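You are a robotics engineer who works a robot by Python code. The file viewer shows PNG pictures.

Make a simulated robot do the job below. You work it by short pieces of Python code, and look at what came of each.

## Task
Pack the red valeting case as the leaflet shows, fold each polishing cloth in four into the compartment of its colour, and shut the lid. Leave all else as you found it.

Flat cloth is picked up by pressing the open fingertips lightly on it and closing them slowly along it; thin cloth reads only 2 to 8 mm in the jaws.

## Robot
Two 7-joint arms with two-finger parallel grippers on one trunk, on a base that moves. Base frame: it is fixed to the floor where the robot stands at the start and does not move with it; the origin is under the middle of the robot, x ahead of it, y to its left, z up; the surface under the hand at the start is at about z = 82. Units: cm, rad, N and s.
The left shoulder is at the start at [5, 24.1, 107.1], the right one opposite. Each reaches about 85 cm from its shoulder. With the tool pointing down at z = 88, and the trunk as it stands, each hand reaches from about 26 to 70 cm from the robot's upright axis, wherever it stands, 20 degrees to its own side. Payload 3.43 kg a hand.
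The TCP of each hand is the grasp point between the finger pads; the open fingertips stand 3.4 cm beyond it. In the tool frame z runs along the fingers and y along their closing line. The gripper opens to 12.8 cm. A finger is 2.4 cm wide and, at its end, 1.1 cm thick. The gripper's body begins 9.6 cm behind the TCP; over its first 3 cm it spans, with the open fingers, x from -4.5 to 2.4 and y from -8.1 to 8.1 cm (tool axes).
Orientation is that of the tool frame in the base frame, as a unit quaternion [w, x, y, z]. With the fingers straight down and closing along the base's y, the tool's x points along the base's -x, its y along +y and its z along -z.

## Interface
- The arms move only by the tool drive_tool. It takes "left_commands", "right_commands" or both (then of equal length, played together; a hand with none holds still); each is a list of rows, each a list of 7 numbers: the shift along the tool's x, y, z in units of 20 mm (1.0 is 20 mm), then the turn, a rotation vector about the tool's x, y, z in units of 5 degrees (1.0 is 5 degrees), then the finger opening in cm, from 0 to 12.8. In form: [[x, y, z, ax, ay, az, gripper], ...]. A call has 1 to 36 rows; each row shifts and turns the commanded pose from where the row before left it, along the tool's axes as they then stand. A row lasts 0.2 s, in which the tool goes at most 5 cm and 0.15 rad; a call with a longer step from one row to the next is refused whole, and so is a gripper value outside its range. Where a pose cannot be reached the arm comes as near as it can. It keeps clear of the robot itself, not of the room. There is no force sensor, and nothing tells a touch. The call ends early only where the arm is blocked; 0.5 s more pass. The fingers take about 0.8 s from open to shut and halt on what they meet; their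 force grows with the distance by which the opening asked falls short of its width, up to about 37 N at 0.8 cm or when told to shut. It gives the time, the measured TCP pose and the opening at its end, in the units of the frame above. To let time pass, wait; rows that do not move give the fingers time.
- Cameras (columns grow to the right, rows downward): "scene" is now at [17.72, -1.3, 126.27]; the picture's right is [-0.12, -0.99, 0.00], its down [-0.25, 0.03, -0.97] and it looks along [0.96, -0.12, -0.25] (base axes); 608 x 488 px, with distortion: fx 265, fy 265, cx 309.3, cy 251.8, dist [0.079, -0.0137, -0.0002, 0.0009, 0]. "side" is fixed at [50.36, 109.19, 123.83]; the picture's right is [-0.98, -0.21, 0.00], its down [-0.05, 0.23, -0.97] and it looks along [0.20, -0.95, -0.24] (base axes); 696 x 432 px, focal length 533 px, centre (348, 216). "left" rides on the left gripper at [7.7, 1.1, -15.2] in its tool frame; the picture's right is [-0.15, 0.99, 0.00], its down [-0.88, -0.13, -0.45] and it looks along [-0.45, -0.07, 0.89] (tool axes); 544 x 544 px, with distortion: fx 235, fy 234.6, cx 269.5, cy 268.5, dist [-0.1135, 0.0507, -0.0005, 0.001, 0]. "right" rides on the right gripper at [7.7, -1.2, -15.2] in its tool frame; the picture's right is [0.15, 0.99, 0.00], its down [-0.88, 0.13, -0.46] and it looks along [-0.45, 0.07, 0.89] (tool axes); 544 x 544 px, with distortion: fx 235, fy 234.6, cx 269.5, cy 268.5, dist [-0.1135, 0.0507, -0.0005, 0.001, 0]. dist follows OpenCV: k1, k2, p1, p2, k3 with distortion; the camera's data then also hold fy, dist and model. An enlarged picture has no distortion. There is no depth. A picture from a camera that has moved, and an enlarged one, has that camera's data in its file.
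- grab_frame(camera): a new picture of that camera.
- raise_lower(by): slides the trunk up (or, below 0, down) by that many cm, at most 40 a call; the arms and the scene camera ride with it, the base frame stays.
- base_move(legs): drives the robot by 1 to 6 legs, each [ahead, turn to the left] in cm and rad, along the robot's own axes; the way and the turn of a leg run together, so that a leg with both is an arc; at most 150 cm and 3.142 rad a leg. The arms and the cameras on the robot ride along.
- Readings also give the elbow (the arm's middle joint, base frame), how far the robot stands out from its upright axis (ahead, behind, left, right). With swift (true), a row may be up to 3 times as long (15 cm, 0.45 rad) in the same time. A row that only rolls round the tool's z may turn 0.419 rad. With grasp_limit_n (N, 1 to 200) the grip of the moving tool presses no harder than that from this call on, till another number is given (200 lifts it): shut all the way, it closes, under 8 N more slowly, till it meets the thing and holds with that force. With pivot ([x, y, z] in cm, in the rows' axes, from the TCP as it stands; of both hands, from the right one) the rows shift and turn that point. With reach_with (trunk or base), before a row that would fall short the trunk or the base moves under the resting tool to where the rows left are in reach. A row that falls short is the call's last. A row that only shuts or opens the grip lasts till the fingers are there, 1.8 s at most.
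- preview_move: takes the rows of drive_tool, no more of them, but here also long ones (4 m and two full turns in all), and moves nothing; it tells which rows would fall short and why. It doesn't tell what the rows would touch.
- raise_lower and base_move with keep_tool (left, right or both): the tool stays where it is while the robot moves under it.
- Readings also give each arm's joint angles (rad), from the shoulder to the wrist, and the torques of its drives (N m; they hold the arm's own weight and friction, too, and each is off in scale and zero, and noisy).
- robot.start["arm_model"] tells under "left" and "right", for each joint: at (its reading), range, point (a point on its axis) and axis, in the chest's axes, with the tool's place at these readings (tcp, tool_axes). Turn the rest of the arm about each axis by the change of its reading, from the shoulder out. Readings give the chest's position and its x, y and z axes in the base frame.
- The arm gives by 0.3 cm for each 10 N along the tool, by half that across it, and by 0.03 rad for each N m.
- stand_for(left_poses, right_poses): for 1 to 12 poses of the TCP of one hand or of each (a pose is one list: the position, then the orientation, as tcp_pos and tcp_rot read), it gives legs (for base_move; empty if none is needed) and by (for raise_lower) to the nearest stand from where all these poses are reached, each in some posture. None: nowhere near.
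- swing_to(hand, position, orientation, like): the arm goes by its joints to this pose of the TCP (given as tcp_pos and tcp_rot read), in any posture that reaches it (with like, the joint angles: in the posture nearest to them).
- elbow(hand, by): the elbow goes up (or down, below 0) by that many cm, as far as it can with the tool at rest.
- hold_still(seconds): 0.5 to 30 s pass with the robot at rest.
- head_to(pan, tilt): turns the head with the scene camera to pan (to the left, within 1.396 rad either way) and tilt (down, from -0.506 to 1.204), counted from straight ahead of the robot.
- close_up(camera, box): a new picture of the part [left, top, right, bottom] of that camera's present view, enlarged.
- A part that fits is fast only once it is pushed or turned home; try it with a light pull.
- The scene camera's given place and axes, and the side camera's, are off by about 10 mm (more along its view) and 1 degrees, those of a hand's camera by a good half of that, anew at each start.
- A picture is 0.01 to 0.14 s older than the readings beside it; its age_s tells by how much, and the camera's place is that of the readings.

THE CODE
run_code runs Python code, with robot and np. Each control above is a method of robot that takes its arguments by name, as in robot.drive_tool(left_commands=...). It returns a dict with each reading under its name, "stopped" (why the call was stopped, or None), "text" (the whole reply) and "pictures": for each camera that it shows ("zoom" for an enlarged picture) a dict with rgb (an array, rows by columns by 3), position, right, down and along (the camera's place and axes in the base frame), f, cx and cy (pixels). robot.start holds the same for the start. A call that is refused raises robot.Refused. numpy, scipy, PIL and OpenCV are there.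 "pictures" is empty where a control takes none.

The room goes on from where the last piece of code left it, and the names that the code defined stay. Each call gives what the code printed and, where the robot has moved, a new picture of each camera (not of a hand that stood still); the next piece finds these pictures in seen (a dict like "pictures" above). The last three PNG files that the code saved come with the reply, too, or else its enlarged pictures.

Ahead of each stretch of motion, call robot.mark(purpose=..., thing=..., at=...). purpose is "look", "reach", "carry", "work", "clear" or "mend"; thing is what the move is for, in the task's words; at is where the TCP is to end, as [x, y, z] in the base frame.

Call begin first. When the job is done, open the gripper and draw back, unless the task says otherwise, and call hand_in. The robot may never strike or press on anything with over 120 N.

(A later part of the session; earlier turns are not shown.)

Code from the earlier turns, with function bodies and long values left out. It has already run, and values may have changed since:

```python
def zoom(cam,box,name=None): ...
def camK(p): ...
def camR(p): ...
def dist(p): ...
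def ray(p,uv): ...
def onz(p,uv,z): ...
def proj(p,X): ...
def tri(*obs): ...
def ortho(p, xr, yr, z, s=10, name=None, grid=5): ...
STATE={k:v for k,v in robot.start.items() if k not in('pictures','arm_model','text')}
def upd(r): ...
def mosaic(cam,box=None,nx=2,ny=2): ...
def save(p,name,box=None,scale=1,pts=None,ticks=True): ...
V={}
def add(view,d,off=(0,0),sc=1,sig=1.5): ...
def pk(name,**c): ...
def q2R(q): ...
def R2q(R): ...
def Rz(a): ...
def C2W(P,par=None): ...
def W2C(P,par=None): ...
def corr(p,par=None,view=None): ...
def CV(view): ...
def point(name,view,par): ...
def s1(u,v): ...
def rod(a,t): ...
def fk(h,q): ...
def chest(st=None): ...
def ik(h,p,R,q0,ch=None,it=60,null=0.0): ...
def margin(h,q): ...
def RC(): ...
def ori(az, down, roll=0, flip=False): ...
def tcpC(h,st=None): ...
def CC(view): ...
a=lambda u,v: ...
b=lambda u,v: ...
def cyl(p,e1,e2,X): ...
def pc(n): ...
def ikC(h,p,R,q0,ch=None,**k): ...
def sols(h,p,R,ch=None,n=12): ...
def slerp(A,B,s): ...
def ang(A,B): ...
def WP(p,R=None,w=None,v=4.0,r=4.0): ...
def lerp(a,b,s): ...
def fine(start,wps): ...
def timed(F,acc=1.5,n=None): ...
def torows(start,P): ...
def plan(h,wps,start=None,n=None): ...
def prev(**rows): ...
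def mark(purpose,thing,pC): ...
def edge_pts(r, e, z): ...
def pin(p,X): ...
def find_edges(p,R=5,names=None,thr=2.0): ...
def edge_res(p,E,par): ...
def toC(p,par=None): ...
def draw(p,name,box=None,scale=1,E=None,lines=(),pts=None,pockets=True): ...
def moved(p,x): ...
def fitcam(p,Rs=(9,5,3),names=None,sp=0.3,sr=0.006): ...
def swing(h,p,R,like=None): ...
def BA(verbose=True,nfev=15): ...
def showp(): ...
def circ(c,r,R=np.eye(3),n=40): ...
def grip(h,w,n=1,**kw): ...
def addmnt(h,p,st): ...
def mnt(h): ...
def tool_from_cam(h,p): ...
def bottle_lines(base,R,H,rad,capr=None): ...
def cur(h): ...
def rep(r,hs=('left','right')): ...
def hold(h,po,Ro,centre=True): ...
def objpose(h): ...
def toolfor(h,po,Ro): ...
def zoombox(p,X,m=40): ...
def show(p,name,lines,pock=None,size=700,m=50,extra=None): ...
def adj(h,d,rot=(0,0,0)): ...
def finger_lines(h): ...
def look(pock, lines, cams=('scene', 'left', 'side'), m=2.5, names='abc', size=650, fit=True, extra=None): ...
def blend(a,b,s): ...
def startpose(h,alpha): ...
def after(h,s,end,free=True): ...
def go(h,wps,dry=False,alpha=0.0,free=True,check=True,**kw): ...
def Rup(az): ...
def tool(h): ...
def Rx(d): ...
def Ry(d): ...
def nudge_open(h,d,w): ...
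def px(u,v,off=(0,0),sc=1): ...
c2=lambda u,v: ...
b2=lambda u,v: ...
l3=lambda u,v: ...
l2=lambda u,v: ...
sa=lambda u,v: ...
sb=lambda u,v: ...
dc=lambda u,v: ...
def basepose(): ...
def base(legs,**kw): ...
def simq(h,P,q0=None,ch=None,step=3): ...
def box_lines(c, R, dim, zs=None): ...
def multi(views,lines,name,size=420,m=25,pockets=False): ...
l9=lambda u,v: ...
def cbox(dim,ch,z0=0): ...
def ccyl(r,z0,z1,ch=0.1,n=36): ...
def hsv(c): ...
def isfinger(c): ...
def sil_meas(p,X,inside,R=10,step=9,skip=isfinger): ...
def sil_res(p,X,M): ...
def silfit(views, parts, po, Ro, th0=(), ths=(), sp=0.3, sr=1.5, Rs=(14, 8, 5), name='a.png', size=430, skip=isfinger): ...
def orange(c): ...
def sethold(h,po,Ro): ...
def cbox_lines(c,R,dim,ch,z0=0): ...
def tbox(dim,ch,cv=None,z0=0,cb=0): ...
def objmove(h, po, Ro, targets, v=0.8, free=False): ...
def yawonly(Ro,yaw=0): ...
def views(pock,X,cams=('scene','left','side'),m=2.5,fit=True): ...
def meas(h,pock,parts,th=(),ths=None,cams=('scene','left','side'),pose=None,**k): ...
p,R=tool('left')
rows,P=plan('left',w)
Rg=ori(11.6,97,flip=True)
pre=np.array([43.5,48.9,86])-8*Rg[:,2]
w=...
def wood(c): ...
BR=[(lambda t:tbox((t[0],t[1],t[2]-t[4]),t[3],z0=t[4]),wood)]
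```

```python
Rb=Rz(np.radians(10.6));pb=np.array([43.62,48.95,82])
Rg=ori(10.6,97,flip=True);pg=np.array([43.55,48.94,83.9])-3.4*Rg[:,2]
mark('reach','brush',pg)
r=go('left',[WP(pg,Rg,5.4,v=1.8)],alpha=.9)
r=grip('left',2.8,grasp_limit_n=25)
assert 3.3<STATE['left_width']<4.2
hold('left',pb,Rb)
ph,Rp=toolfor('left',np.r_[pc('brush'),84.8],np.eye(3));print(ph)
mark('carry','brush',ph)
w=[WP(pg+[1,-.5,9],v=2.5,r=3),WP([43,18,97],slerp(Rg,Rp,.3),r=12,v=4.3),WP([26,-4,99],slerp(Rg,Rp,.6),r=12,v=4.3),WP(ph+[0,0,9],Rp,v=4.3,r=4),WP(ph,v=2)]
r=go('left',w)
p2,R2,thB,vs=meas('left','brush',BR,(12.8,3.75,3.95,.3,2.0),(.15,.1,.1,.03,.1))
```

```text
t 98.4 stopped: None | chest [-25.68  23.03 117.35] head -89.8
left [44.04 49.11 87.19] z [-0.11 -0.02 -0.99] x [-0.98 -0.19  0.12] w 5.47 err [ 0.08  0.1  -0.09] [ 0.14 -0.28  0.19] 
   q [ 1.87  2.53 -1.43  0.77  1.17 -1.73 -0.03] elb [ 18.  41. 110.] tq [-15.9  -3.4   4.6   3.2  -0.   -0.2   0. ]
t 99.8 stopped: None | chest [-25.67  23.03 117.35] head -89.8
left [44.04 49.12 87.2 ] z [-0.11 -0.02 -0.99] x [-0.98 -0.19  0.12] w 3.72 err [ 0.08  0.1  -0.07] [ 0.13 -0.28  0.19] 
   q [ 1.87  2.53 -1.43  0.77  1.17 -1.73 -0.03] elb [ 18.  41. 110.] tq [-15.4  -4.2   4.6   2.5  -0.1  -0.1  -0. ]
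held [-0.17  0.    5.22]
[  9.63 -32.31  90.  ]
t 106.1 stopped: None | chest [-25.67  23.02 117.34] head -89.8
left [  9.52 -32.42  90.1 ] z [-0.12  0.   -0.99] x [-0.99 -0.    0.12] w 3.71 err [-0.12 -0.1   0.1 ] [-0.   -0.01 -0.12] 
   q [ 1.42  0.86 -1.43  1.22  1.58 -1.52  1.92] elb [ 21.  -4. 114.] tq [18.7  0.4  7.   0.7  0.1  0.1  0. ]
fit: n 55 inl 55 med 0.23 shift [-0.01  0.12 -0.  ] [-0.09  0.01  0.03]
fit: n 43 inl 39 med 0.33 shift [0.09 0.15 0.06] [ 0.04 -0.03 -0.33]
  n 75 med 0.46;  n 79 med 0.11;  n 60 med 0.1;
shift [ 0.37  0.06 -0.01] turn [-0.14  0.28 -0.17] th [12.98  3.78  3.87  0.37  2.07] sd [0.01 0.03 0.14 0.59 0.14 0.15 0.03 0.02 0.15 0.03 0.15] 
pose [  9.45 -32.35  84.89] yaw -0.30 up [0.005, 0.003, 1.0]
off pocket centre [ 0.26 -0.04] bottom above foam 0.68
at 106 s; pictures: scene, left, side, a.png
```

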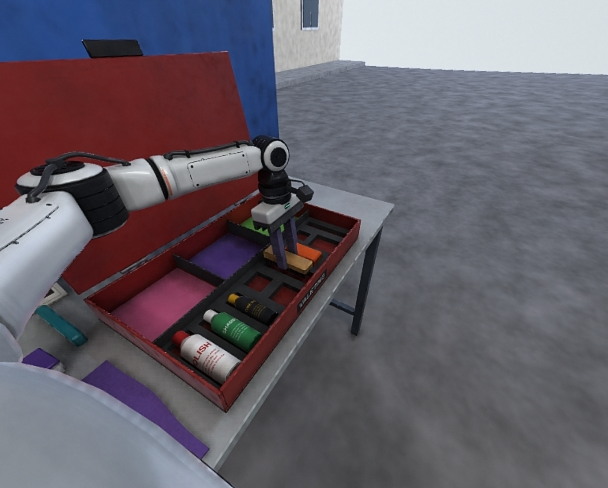

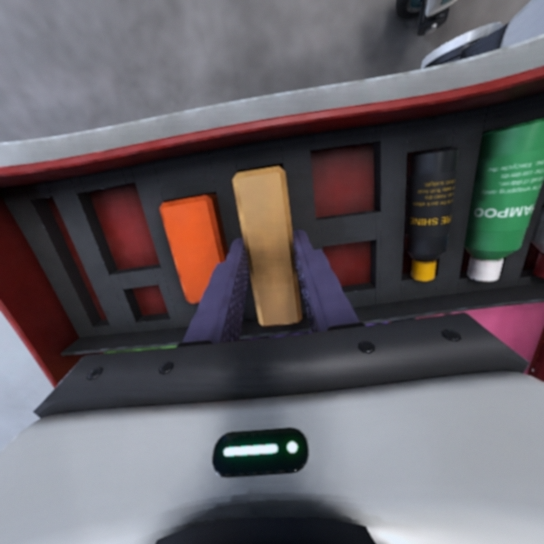

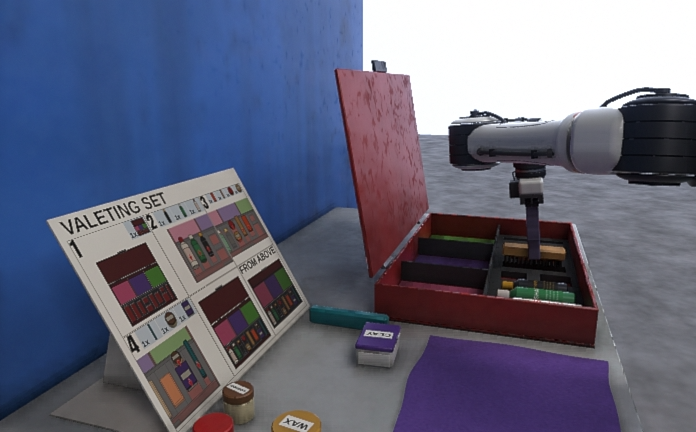

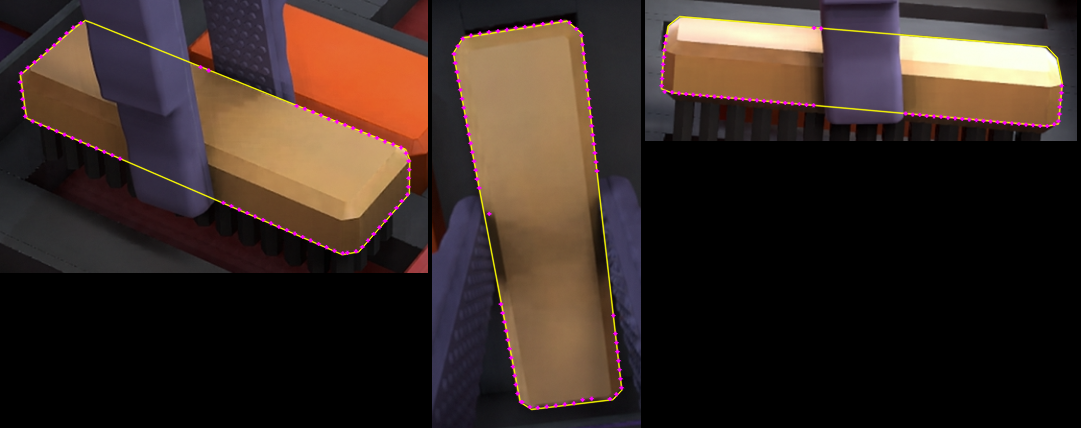

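```python
c=pc('brush')
r=objmove('left',p2,R2,[(np.r_[c,84.35],yawonly(R2))])
p2,R2,_,vs=meas('left','brush',BR,thB,name='b.png',size=250)
e=p2[:2]-c
assert np.abs(e).max()<.2
r=objmove('left',p2,R2,[(np.r_[c,84.25],yawonly(R2)),(np.r_[c,82.85],yawonly(R2))],v=.6)
p2,R2,_,vs=meas('left','brush',BR,thB,size=350)
```

```text
t 106.8 stopped: None | chest [-25.67  23.02 117.34] head -89.8
left [  9.32 -32.18  89.59] z [-0.12  0.   -0.99] x [-0.99 -0.01  0.12] w 3.71 err [0.07 0.2  0.03] [0.02 0.03 0.26] 
   q [ 1.41  0.86 -1.43  1.22  1.57 -1.51  1.93] elb [ 21.  -4. 114.] tq [20.   0.5  7.1  0.4  0.2 -0.   0. ]
fit: n 51 inl 51 med 0.23 shift [-0.01  0.13  0.  ] [-0.09  0.01  0.02]
fit: n 36 inl 35 med 0.17 shift [0.19 0.01 0.02] [ 0.   -0.02 -0.01]
  n 80 med 0.49;  n 78 med 0.47;  n 58 med 0.39;
shift [ 0.03 -0.09 -0.09] turn [-0.23 -0.27  0.23] th [12.98  3.78  3.87  0.37  2.07] sd [0.01 0.03 0.02 0.47 0.14 0.14 0.01 0.01 0.01 0.01 0.01] 
pose [  9.28 -32.2   84.29] yaw 0.48 up [0.001, 0.006, 1.0]
off pocket centre [0.09 0.1 ] bottom above foam 0.09
t 107.8 stopped: None | chest [-25.67  23.02 117.34] head -89.8
left [  9.24 -32.41  88.01] z [-0.12  0.   -0.99] x [-0.99 -0.    0.12] w 3.71 err [ 0.   -0.12 -0.14] [ 0.07 -0.02 -0.05] 
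   q [ 1.38  0.85 -1.44  1.21  1.57 -1.48  1.92] elb [ 20.  -3. 113.] tq [20.3  1.   6.8  0.9  0.1  0.   0.1]
fit: n 44 inl 43 med 0.34 shift [-0.01  0.1  -0.  ] [-0.07  0.01  0.04]
fit: n 37 inl 32 med 0.13 shift [0.06 0.16 0.03] [ 0.02 -0.02  0.01]
  n 62 med 0.51;  n 78 med 0.47;  n 58 med 0.1;
shift [-0.04  0.13  0.07] turn [-0.05  0.11  0.03] th [12.98  3.78  3.87  0.37  2.08] sd [0.01 0.03 0.02 0.46 0.14 0.14 0.01 0.01 0.01 0.01 0.01] 
pose [  9.16 -32.3   82.78] yaw -0.03 up [0.002, 0.006, 1.0]
off pocket centre [-0.03  0.01] bottom above foam -1.43
at 108 s; pictures: scene, left, side, b.png, a.png
```

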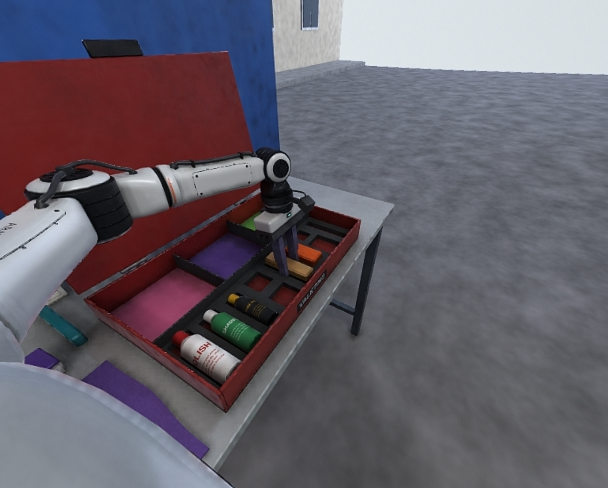

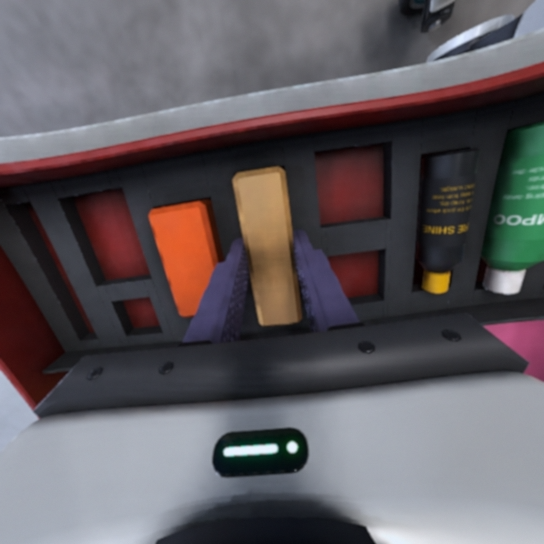

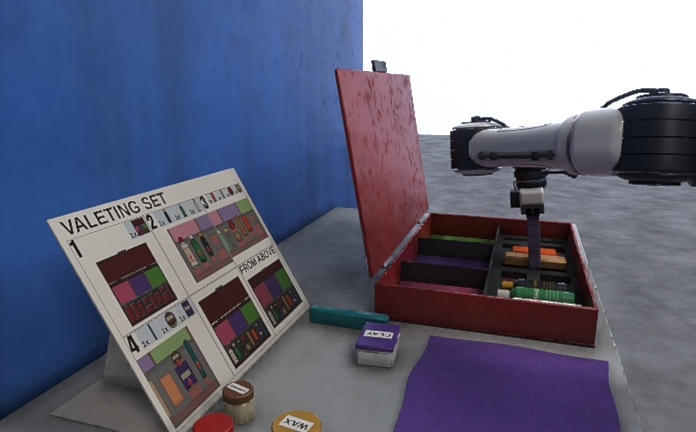

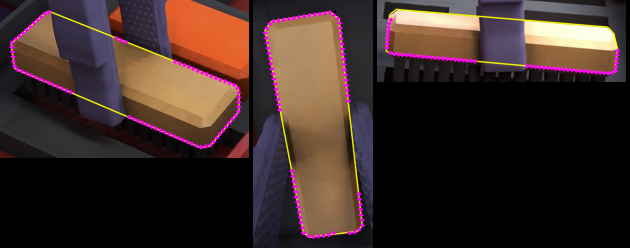

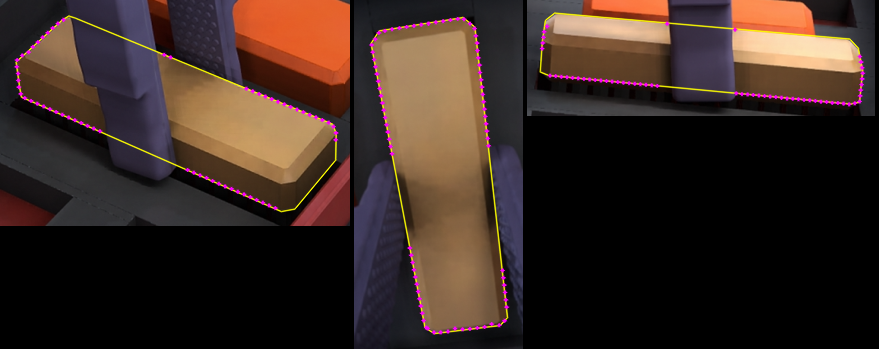

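```python
mark('clear','brush',tool('left')[0]+[1,0,8])
r=grip('left',4.6)
p,R=tool('left')
def red(c):
    h,s,v=hsv(c).T;return ((h>335)|(h<12))&(s>.55)&(v>.15)
def yellow(c):
    h,s,v=hsv(c).T;return (h>35)&(h<62)&(s>.55)&(v>.2)
AP=[(lambda t:ccyl(t[0],t[3],t[1],.15),red),(lambda t:ccyl(t[2],0,t[3],.1),yellow)]
pa,Ra,thA=silfit([CC(v) for v in('L10','L2','L3')],AP[:1],np.array([44.0,41.3,82]),np.eye(3),(2.2,4.1,2.5,1.2),(.1,.2,.1,.2),sp=np.array([.5,.5,.01]),sr=.02,size=250)
for lean in (10,14):
    Rg=ori(10,90+lean,flip=True);pre=np.array([44,41.3,86])-8*Rg[:,2]
    w=[WP(p+[1,0,9],v=3,r=4),WP([28,-4,99],slerp(R,Rg,.45),5.5,r=12,v=4.3),WP([43,18,97],slerp(R,Rg,.8),6,r=12,v=4.3),WP(pre+[0,-2,1.5],Rg,6,v=4.3,r=2),WP(pre,v=2),WP(pre+7*Rg[:,2])]
    go('left',w,dry=True)
```

```text
t 108.5 stopped: None | chest [-25.67  23.03 117.34] head -89.8
left [  9.25 -32.41  88.03] z [-0.12  0.   -0.99] x [-0.99 -0.    0.12] w 4.63 err [ 0.01 -0.12 -0.12] [ 0.05 -0.02 -0.05] 
   q [ 1.38  0.85 -1.44  1.21  1.57 -1.48  1.92] elb [ 20.  -3. 113.] tq [19.5  0.6  6.6  0.7  0.1  0.   0. ]
  n 20 med 2.64;  n 29 med 0.83;  n 32 med 0.38;
shift [0.34 0.11 0.  ] turn [ 0.  0. -0.] th [2.25 4.03 2.5  1.32] sd [0.04 0.02 0.01 0.02 0.02 0.02 0.02 0.04 0.1  0.09] 
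pose [44.34 41.41 82.  ] yaw -0.00 up [0.0, -0.0, 1.0]
27 rows: every row is in reach
27 rows: every row is in reach
at 109 s; pictures: scene, left, side, a.png
```

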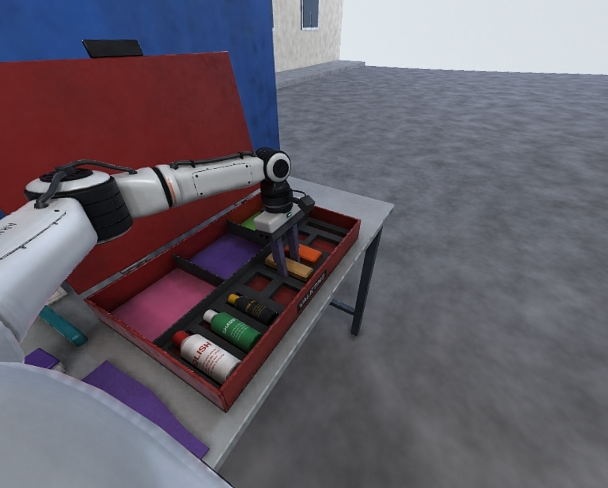

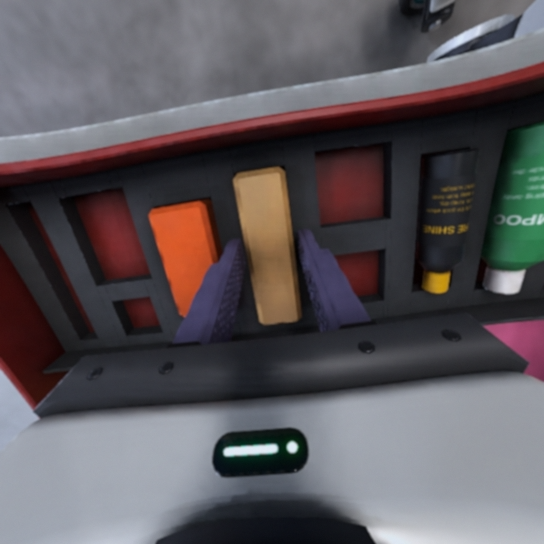

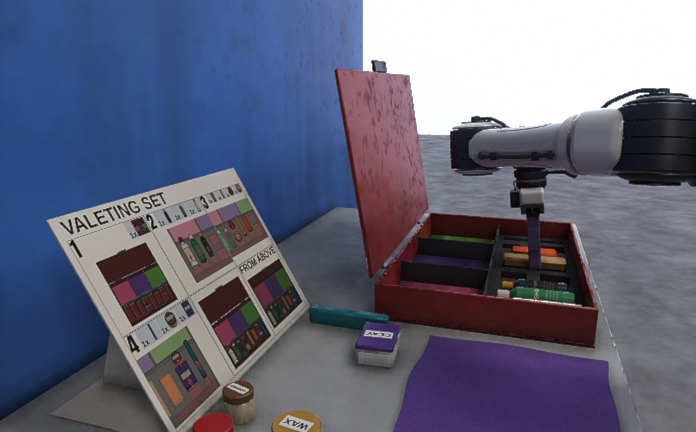

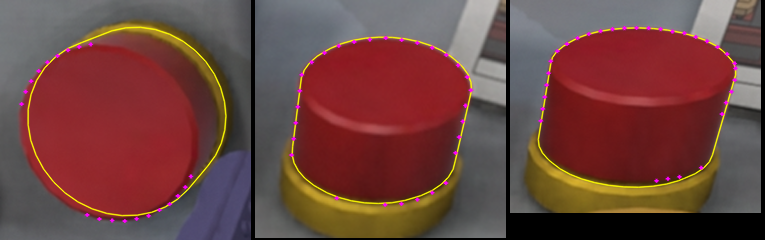

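```python
Rg=ori(10,100,flip=True);pre=np.array([44.2,41.3,86])-7*Rg[:,2]
mark('reach','applicator pad',pre)
w=[WP(p+[1,0,9],v=3,r=4),WP([28,-4,99],slerp(R,Rg,.45),5.5,r=12,v=4.3),WP([43,18,97],slerp(R,Rg,.8),6,r=12,v=4.3),WP(pre+[0,-2,1.5],Rg,6,v=4.3,r=2),WP(pre,v=2)]
r=go('left',w)
def notfing_y(c): return red(c)|yellow(c)
AP2=[(lambda t:np.vstack([ccyl(t[0],t[3],t[1],.15),ccyl(t[2],0,t[3],.1)]),notfing_y)]
pa,Ra,_,vs=meas('left',None,AP2,(2.25,4.1,2.5,1.3),cams=('left',),pose=(np.array([44.2,41.3,82]),np.eye(3)),sp=np.array([.5,.5,.01]),sr=.02,size=350,Rs=(22,12,6))
V['L11']=mosaic('left',[20,0,460,350],2,2)
```

```text
t 113.8 stopped: None | chest [-25.67  23.03 117.34] head -89.8
left [45.34 41.66 92.45] z [-0.17 -0.04 -0.98] x [-0.97 -0.17  0.18] w 5.93 err [-0.05  0.15 -0.44] [-0.31  0.07 -0.05] 
   q [ 1.59  2.47 -1.61  0.91  1.61 -1.71  0.19] elb [ 19.  41. 117.] tq [-14.1  -0.7   5.5   0.   -0.1  -0.2   0. ]
  n 93 med 0.96;
shift [ 0.26 -0.01 -0.  ] turn [-0. -0.  0.] th [2.25 4.1  2.45 1.3 ] sd [0.01 0.01 0.01 0.02 0.02 0.02 0.01 0.01 0.02 0.01] 
pose [44.46 41.29 82.  ] yaw 0.00 up [-0.0, 0.0, 1.0]
at 114 s; pictures: scene, left, side, a.png
```

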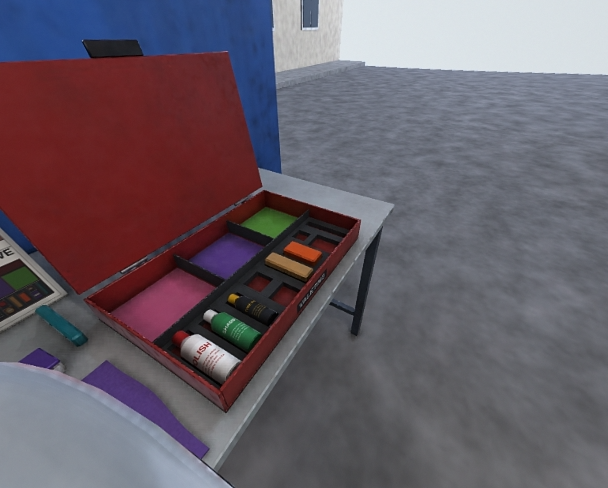

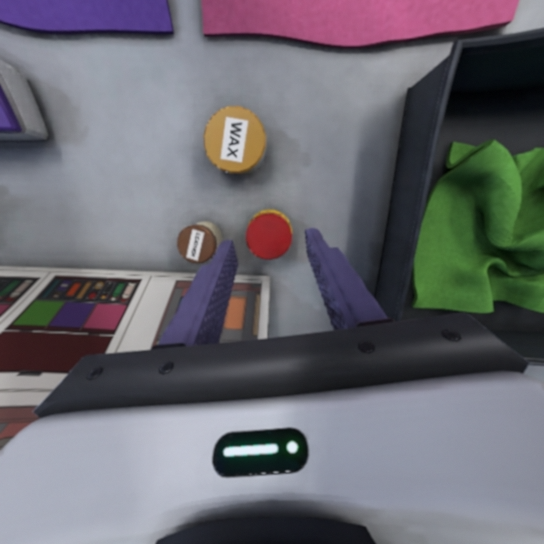

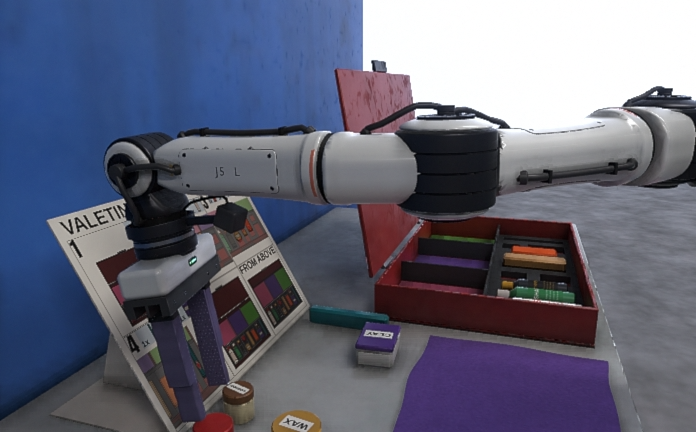

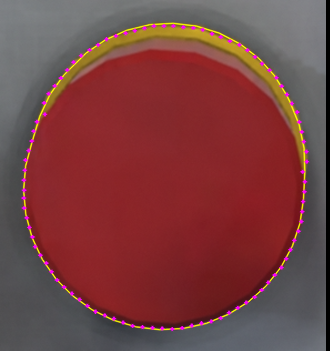

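```python
pg=np.array([pa[0]-.18,pa[1]-.03,83.95])-3.4*Rg[:,2]
mark('reach','applicator pad',pg)
r=go('left',[WP(pg,Rg,5.8,v=1.8)],alpha=.9)
r=grip('left',3.5,grasp_limit_n=25)
assert 4.0<STATE['left_width']<4.9
hold('left',pa,Rz(np.radians(10)))
ph,Rp=toolfor('left',np.r_[pc('app'),84.7],np.eye(3));print(ph)
mark('carry','applicator pad',ph)
w=[WP(pg+[1,-.5,9],v=2.5,r=3),WP([43,18,97],slerp(Rg,Rp,.3),r=12,v=4.3),WP([26,-4,99],slerp(Rg,Rp,.6),r=12,v=4.3),WP(ph+[0,0,9],Rp,v=4.3,r=4),WP(ph,v=2)]
r=go('left',w)
p2,R2,thA,vs=meas('left','app',AP2,(2.25,4.1,2.48,1.3),(.04,.1,.04,.1),size=300)
```

```text
t 115.1 stopped: None | chest [-25.68  23.03 117.34] head -89.8
left [44.97 41.43 87.56] z [-0.17 -0.03 -0.98] x [-0.97 -0.17  0.17] w 5.93 err [0.1  0.07 0.26] [ 0.17  0.06 -0.13] 
   q [ 1.7   2.48 -1.71  0.93  1.56 -1.63  0.21] elb [ 19.  41. 114.] tq [-12.8  -2.    6.   -0.1   0.1  -0.3  -0. ]
t 116.4 stopped: None | chest [-25.67  23.03 117.34] head -89.8
left [44.99 41.39 87.55] z [-0.17 -0.03 -0.98] x [-0.97 -0.17  0.17] w 4.48 err [0.12 0.03 0.25] [ 0.09  0.07 -0.14] 
   q [ 1.7   2.48 -1.71  0.93  1.56 -1.63  0.21] elb [ 19.  41. 114.] tq [-13.1  -2.    5.3  -0.3  -0.   -0.2   0. ]
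held [-0.44  0.    5.56]
[ 13.71 -24.83  90.25]
t 122.2 stopped: None | chest [-25.7   23.11 117.21] head -89.8
left [ 13.73 -24.7   90.06] z [-0.18  0.   -0.98] x [-0.98  0.    0.18] w 4.48 err [ 0.02  0.13 -0.19] [0.06 0.09 0.02] 
   q [ 1.37  1.16 -1.43  1.51  1.66 -1.47  1.9 ] elb [ 26.   4. 115.] tq [15.9  1.7  7.5  0.2  0.2 -0.  -0. ]
fit: n 30 inl 29 med 0.2 shift [-0.    0.04  0.01] [-0.01  0.01  0.03]
fit: n 19 inl 19 med 0.19 shift [0.1  0.02 0.08] [ 0.01 -0.03 -0.  ]
  n 36 med 0.44;  n 61 med 0.72;  n 37 med 1.04;
shift [ 0.07 -0.01  0.06] turn [ 0.78  1.32 -0.22] th [2.22 4.09 2.44 1.25] sd [0.03 0.02 0.03 0.61 0.63 1.4  0.03 0.05 0.02 0.14] 
pose [ 13.25 -24.7   84.57] yaw -0.18 up [0.025, -0.015, 1.0]
off pocket centre [0.07 0.12] bottom above foam 0.36
at 122 s; pictures: scene, left, side, a.png
```

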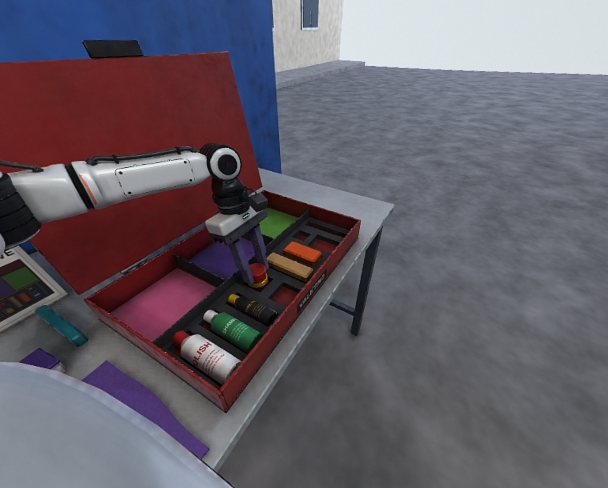

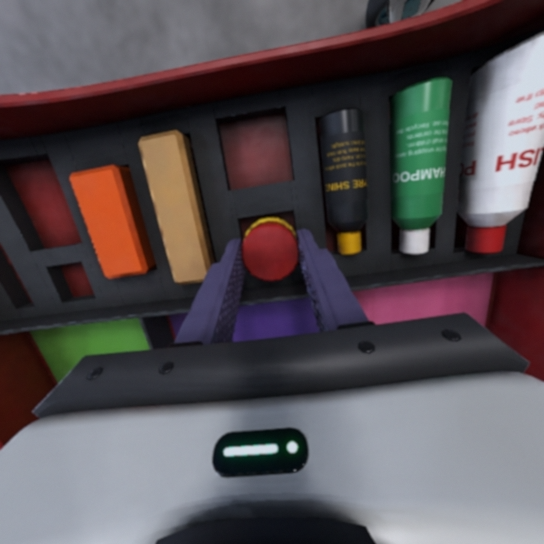

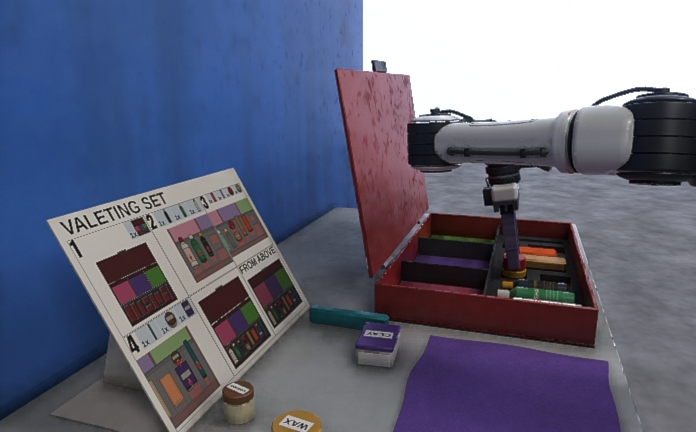

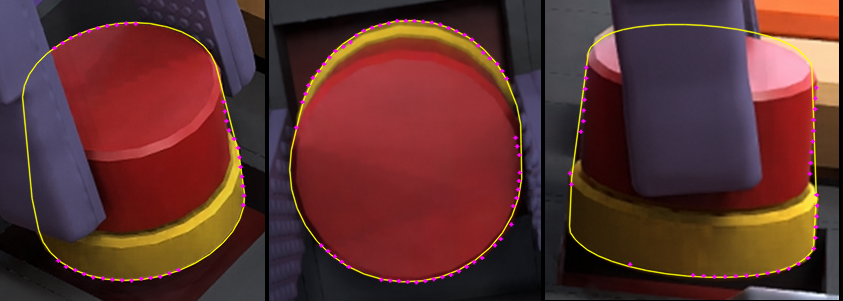

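```python
c=pc('app')
r=objmove('left',p2,R2,[(np.r_[c,84.35],R2),(np.r_[c,82.85],R2)],v=.6)
AP=[(lambda t:ccyl(t[0],t[3],t[1],.15),red)]
p2,R2,_,vs=meas('left','app',AP,thA,size=300)
```

```text
t 123.1 stopped: None | chest [-25.69  23.11 117.21] head -89.8
left [ 13.62 -24.96  88.51] z [-0.18  0.   -0.98] x [-0.98  0.    0.18] w 4.48 err [-0.04 -0.14  0.18] [-0.02  0.04 -0.04] 
   q [ 1.34  1.15 -1.44  1.49  1.65 -1.44  1.89] elb [ 26.   4. 114.] tq [14.4  0.8  7.3  0.3  0.1  0.1 -0. ]
fit: n 22 inl 19 med 0.2 shift [-0.01  0.03  0.01] [-0.02  0.    0.05]
fit: n 15 inl 15 med 0.17 shift [ 0.05  0.14 -0.  ] [ 0.02 -0.02  0.01]
  n 30 med 0.67;  n 48 med 1.03;  n 23 med 1.04;
shift [-0.09  0.15  0.05] turn [1.68 1.5  0.03] th [2.23 4.08 2.44 1.25] sd [0.03 0.03 0.02 0.63 0.77 1.41 0.01 0.01 0.01 0.01] 
pose [ 13.04 -24.8   83.08] yaw -0.12 up [0.051, -0.044, 0.998]
off pocket centre [-0.14  0.01] bottom above foam -1.13
at 123 s; pictures: scene, left, side, a.png
```

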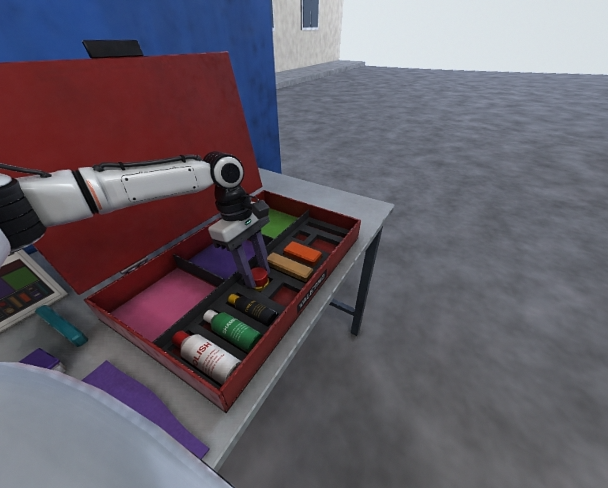

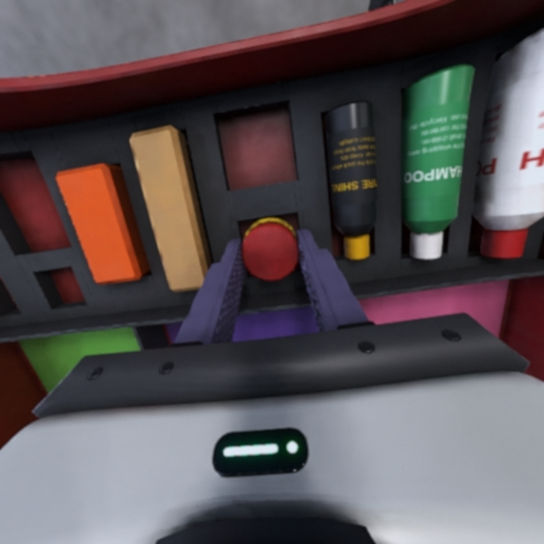

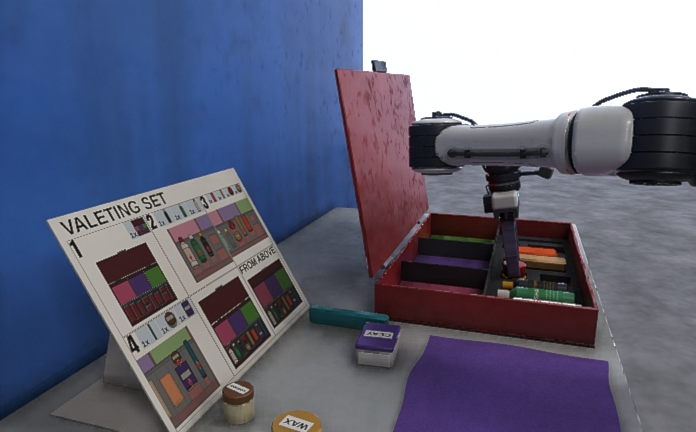

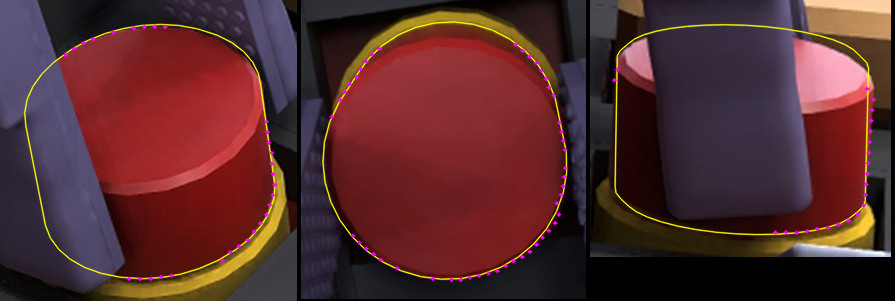

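```python
mark('clear','applicator pad',tool('left')[0]+[1,0,8])
r=grip('left',5.4)
p,R=tool('left')
wx=np.array([35.9,37.8,85.6])
for az,lean in ((82,0),(82,-12),(50,0),(50,12),(10,20),(10,0)):
    Rg=ori(az,90+lean,flip=True);pre=wx-6*Rg[:,2]
    w=[WP(p+[1,0,8],v=3,r=4),WP([27,-4,98],slerp(R,Rg,.45),6.5,r=12,v=4.3),WP([38,18,94],slerp(R,Rg,.8),7,r=12,v=4.3),WP(pre+[0,-2,1],Rg,7.4,v=4.3,r=2),WP(pre,v=2),WP(pre+4.5*Rg[:,2])]
    print(az,lean,end=' ');go('left',w,dry=True)
```

```text
t 123.9 stopped: None | chest [-25.69  23.11 117.21] head -89.8
left [ 13.62 -24.98  88.49] z [-0.18  0.   -0.98] x [-0.98  0.    0.18] w 5.38 err [-0.04 -0.15  0.15] [-0.01  0.05 -0.03] 
   q [ 1.34  1.15 -1.44  1.49  1.65 -1.44  1.89] elb [ 26.   4. 114.] tq [15.   1.1  7.1  0.4  0.2  0.   0. ]
82 0 22 rows: every row is in reach
82 -12 22 rows: every row is in reach
50 0 22 rows: every row is in reach
50 12 22 rows: every row is in reach
10 20 22 rows: every row is in reach
10 0 22 rows: every row is in reach
at 124 s; pictures: scene, left, side
```

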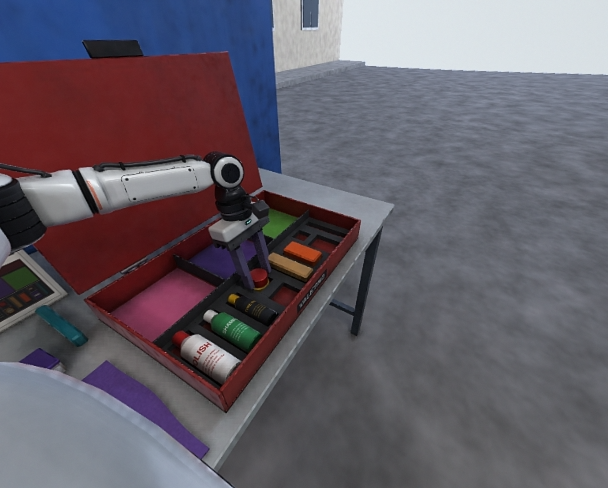

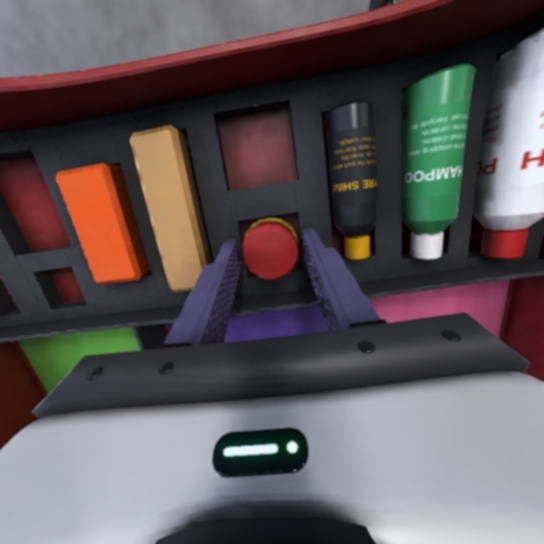

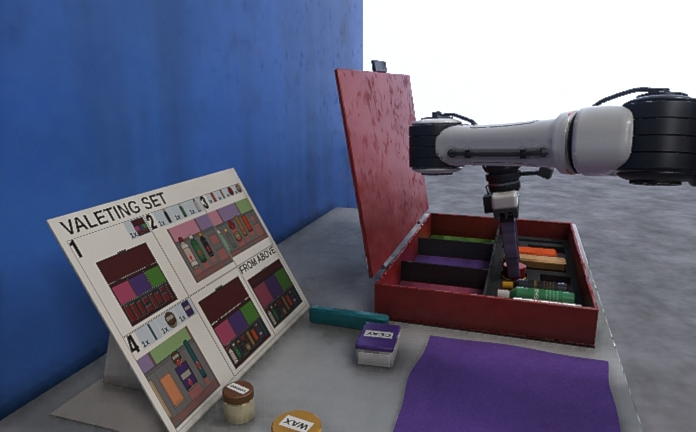

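```python
Rg=ori(82,90,flip=True);pre=wx-6*Rg[:,2]
mark('reach','wax tin',pre)
w=[WP(p+[1,0,8],v=3,r=4),WP([25,-3,98],slerp(R,Rg,.35),6.5,r=12,v=4.3),WP([36,20,94],slerp(R,Rg,.7),7,r=12,v=4.3),WP(pre+[0,-2,1],Rg,7.4,v=4.3,r=2),WP(pre,v=2)]
r=go('left',w)
def gold(c):
    h,s,v=hsv(c).T;return (h>22)&(h<50)&(s>.4)&(v>.2)
WX=[(lambda t:ccyl(t[0],t[2],t[1],.12),gold)]
pw,Rw,thW,vs=meas('left',None,WX,(2.87,3.63,2.7),(.05,.02,.1),cams=('left','side'),pose=(np.array([35.9,37.8,82]),np.eye(3)),sp=np.array([.5,.5,.01]),sr=.02,size=350,Rs=(22,12,6))
V['L12']=mosaic('left',[20,0,460,350],2,2)
```

```text
t 130.2 stopped: None | chest [-25.7   23.11 117.17] head -89.8
left [35.84 37.78 91.65] z [ 0.  0. -1.] x [-0.14 -0.99 -0.  ] w 7.37 err [-0.06 -0.02  0.05] [ 0.05 -0.16 -0.12] 
   q [ 0.55  2.56 -2.16  1.75  2.85 -0.65  1.18] elb [ 17.  32. 138.] tq [-10.2   8.    1.7  -4.8  -0.1   0.    0.1]
  n 99 med 1.49;  n 38 med 2.91;
shift [-0.13  0.1   0.  ] turn [ 0.  0. -0.] th [2.87 3.48 3.28] sd [0.01 0.01 0.01 0.02 0.02 0.02 0.01 0.1  0.02] 
pose [35.77 37.9  82.  ] yaw -0.00 up [0.0, -0.0, 1.0]
at 130 s; pictures: scene, left, side, a.png
```

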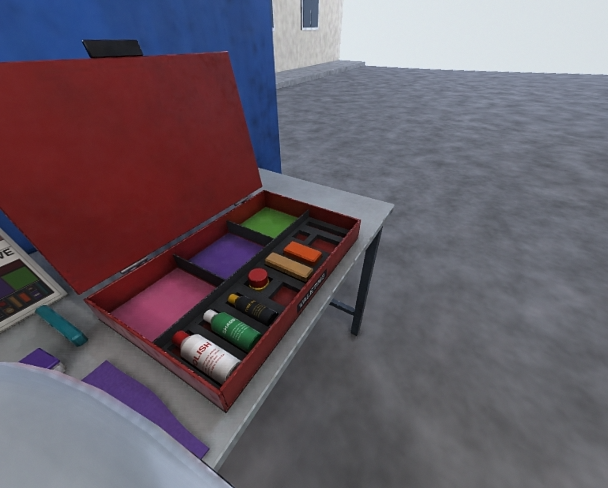

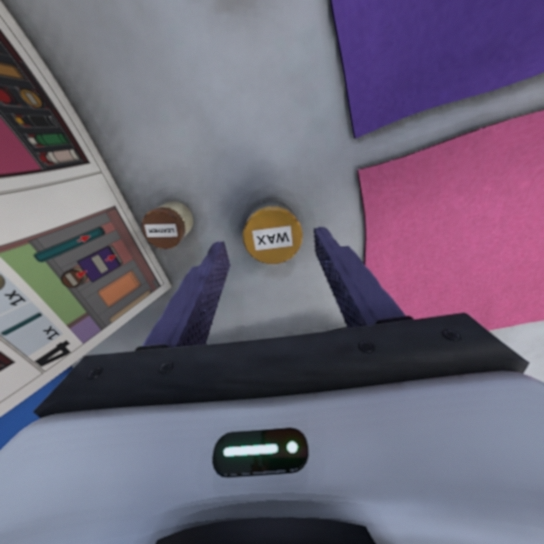

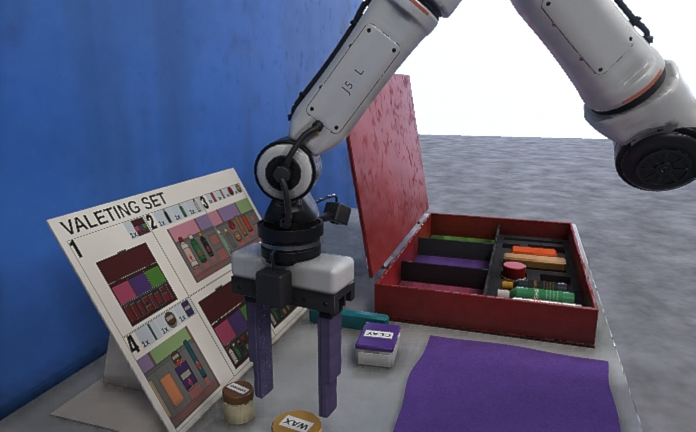

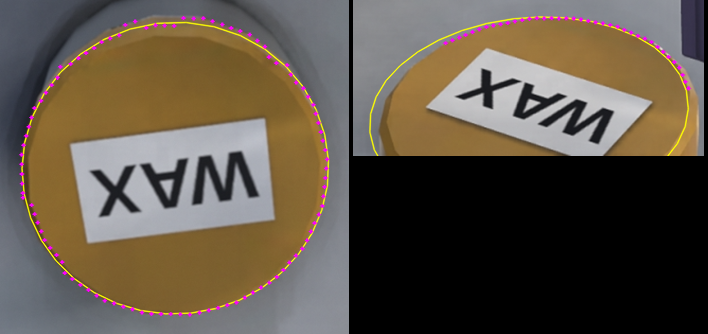

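```python
pw=np.array([35.82,37.88,82])
pg=np.array([pw[0],pw[1],83.8])-3.4*Rg[:,2]
mark('reach','wax tin',pg)
r=go('left',[WP(pg,Rg,7.2,v=1.8)],alpha=.8)
r=grip('left',4.7,grasp_limit_n=25)
assert 5.2<STATE['left_width']<6.1
hold('left',pw,Rz(np.radians(82)))
ph,Rp=toolfor('left',np.r_[pc('wax'),84.7],np.eye(3));print(ph)
mark('carry','wax tin',ph)
w=[WP(pg+[0,-.5,8],v=2.5,r=3),WP([35,20,97],slerp(Rg,Rp,.3),r=12,v=4.3),WP([22,-3,99],slerp(Rg,Rp,.65),r=12,v=4.3),WP(ph+[0,0,9],Rp,v=4.3,r=4),WP(ph,v=2)]
r=go('left',w)
def silver(c):
    h,s,v=hsv(c).T;return (s<.25)&(v>.33)
p2,R2,thW,vs=meas('left','wax',WX,(2.87,3.63,2.7),(.05,.03,.1),size=300)
```

```text
t 131.6 stopped: None | chest [-25.7   23.11 117.18] head -89.8
left [36.01 37.84 87.19] z [ 0. -0. -1.] x [-0.13 -0.99  0.  ] w 7.25 err [ 0.19 -0.04 -0.01] [-0.07 -0.02  0.24] 
   q [ 0.71  2.51 -2.21  1.72  2.67 -0.59  1.31] elb [ 18.  35. 135.] tq [-10.9   7.3   2.2  -4.5  -0.    0.    0.1]
t 132.7 stopped: None | chest [-25.69  23.11 117.18] head -89.8
left [36.01 37.81 87.39] z [ 0. -0. -1.] x [-0.13 -0.99  0.  ] w 5.71 err [ 0.19 -0.07  0.19] [-0.03 -0.08  0.38] 
   q [ 0.71  2.52 -2.21  1.72  2.67 -0.59  1.31] elb [ 18.  35. 135.] tq [-10.1   6.6   2.2  -5.3  -0.   -0.1   0. ]
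held [-0.05  0.    5.38]
[  4.88 -24.81  90.08]
25 rows: left hand would fall short: row 3, 4, 9, 10 (row 3: joint 2, 5 at its end (1 is at the shoulder); short by 1.2 cm and 0.0 rad; another posture of the arm reaches the last pose; with reach_with the robot looks for a place from which the rows are in reach)
Traceback (most recent call last):
  File "code67", line 12, in <module>
    r=go('left',w)
  File "code32", line 17, in go
    if 'every row is in reach' not in tx: raise RuntimeError('not in reach')
                                          ^^^^^^^^^^^^^^^^^^^^^^^^^^^^^^^^^^
RuntimeError: not in reach
at 133 s; pictures: scene, left, side
```

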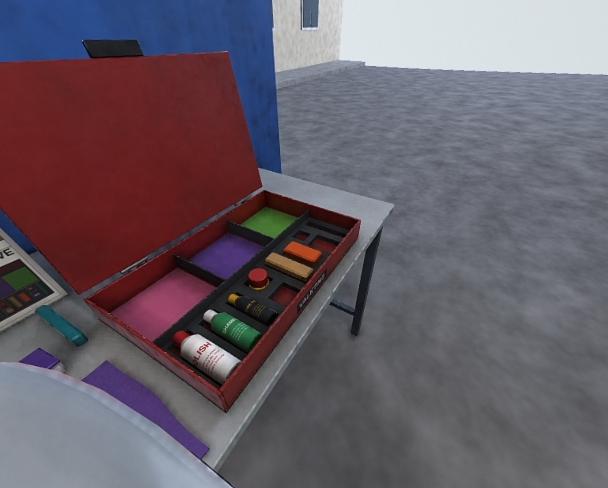

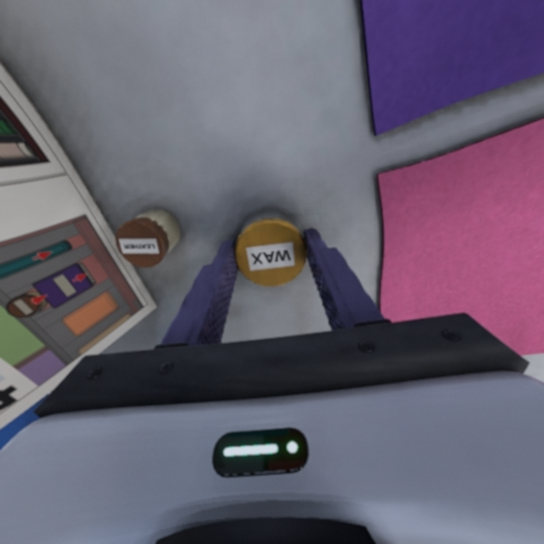

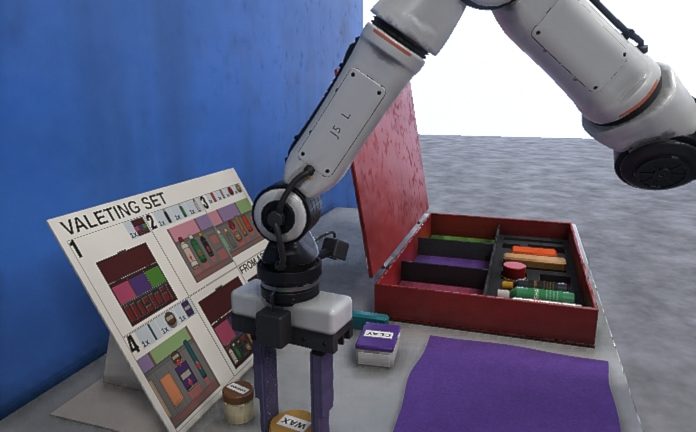

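```python
def trygo(h,cands,**k):
    for i,w in enumerate(cands):
        rows,P=plan(h,w,startpose(h,k.get('alpha',0)));tx=prev(**{h:rows[:36]});print(i,len(rows),tx[:150])
        if 'every row is in reach' in tx: return w
    raise RuntimeError('none in reach')
cands=[[WP(pg+[.5,-1.5,3],v=2,r=2),WP([a,b,z],slerp(Rg,Rp,.3),r=10,v=4),WP([c_,-3,99],slerp(Rg,Rp,.65),r=12,v=4.3),WP(ph+[0,0,9],Rp,v=4.3,r=4),WP(ph,v=2)] for a,b,z,c_ in((37,20,95,25),(39,20,94,26),(39,18,93,27))]
w=trygo('left',cands)
r=go('left',w)
def silver(c):
    h,s,v=hsv(c).T;return (s<.25)&(v>.33)
p2,R2,thW,vs=meas('left','wax',WX,(2.87,3.63,2.7),(.05,.03,.1),size=300)
```

```text
0 24 left hand would fall short: row 7 (row 7: joint 2, 5 at its end (1 is at the shoulder); short by 1.7 cm and 0.035 rad; another posture of the arm reac
1 24 every row is in reach
t 137.9 stopped: None | chest [-25.69  23.1  117.18] head -89.8
left [  4.73 -24.9   90.15] z [ 0. -0. -1.] x [-1.   -0.01 -0.  ] w 5.71 err [-0.16 -0.09  0.07] [-0.08 -0.04  0.13] 
   q [-0.96  2.45  0.54  1.69  2.04 -0.97  2.18] elb [ 18.  -3. 130.] tq [16.7  2.5  5.4 -4.5 -0.1  0.1 -0. ]
fit: n 19 inl 17 med 0.34 shift [ 0.    0.02 -0.  ] [-0.    0.    0.02]
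fit: n 27 inl 25 med 0.24 shift [ 0.07  0.04 -0.02] [ 0.01 -0.01  0.01]
  n 30 med 0.5;  n 75 med 0.92;  n 19 med 1.1;
shift [0.19 0.06 0.02] turn [ 0.25 -0.56 -0.  ] th [2.85 3.63 2.63] sd [0.05 0.04 0.07 0.67 0.63 1.34 0.02 0.03 0.09] 
pose [  4.97 -24.86  84.79] yaw 0.12 up [-0.011, -0.003, 1.0]
off pocket centre [ 0.04 -0.04] bottom above foam 0.58
at 138 s; pictures: scene, left, side, a.png
```

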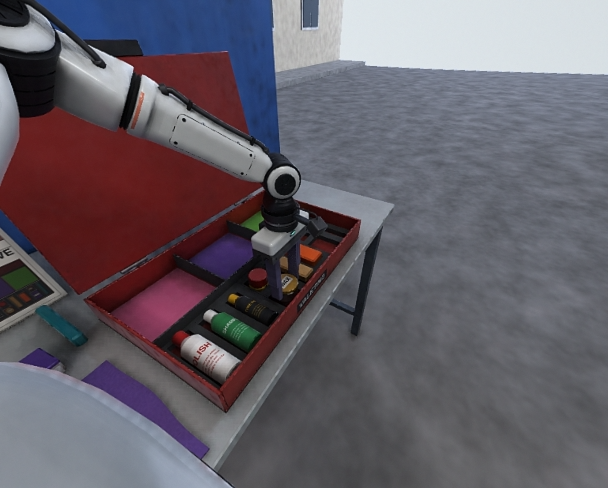

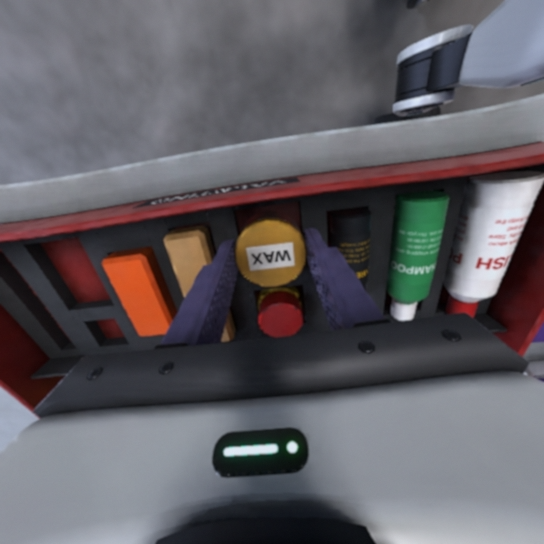

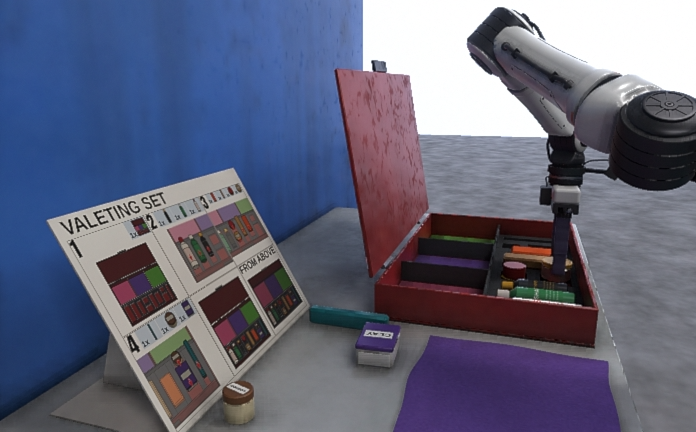

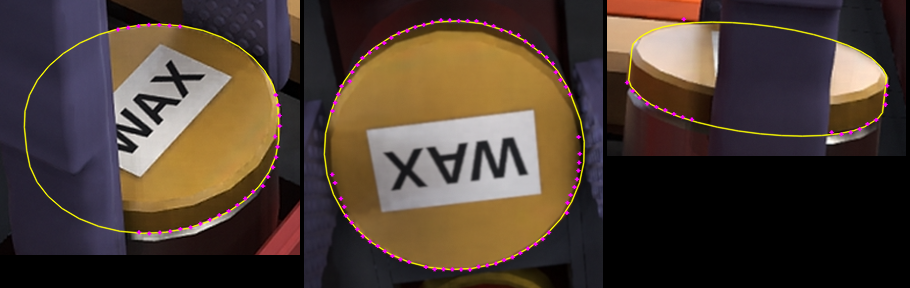

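```python
c=pc('wax')
r=objmove('left',p2,R2,[(np.r_[c,84.4],R2),(np.r_[c,82.85],R2)],v=.6)
p2,R2,_,vs=meas('left','wax',WX,thW,size=300)
```

```text
t 139.2 stopped: None | chest [-25.69  23.1  117.18] head -89.8
left [  4.92 -24.86  88.17] z [ 0. -0. -1.] x [-1.   -0.01 -0.  ] w 5.71 err [ 0.23  0.01 -0.04] [-0.01 -0.1  -0.02] 
   q [-1.    2.45  0.53  1.68  2.02 -0.93  2.19] elb [ 17.  -4. 129.] tq [17.3  2.2  5.3 -4.2 -0.1  0.1 -0. ]
fit: n 15 inl 13 med 0.62 shift [-0.    0.04  0.01] [0. 0. 0.]
fit: n 19 inl 19 med 0.29 shift [0.01 0.15 0.09] [ 0.02 -0.01  0.02]
  n 27 med 1.06;  n 63 med 0.94;  n 29 med 0.96;
shift [-0.12  0.07  0.11] turn [0.57 0.09 0.15] th [2.85 3.63 2.63] sd [0.03 0.03 0.02 0.59 0.43 1.37 0.01 0.01 0.01] 
pose [  5.05 -24.74  82.92] yaw 0.24 up [-0.011, -0.013, 1.0]
off pocket centre [0.12 0.08] bottom above foam -1.29
at 139 s; pictures: scene, left, side, a.png
```

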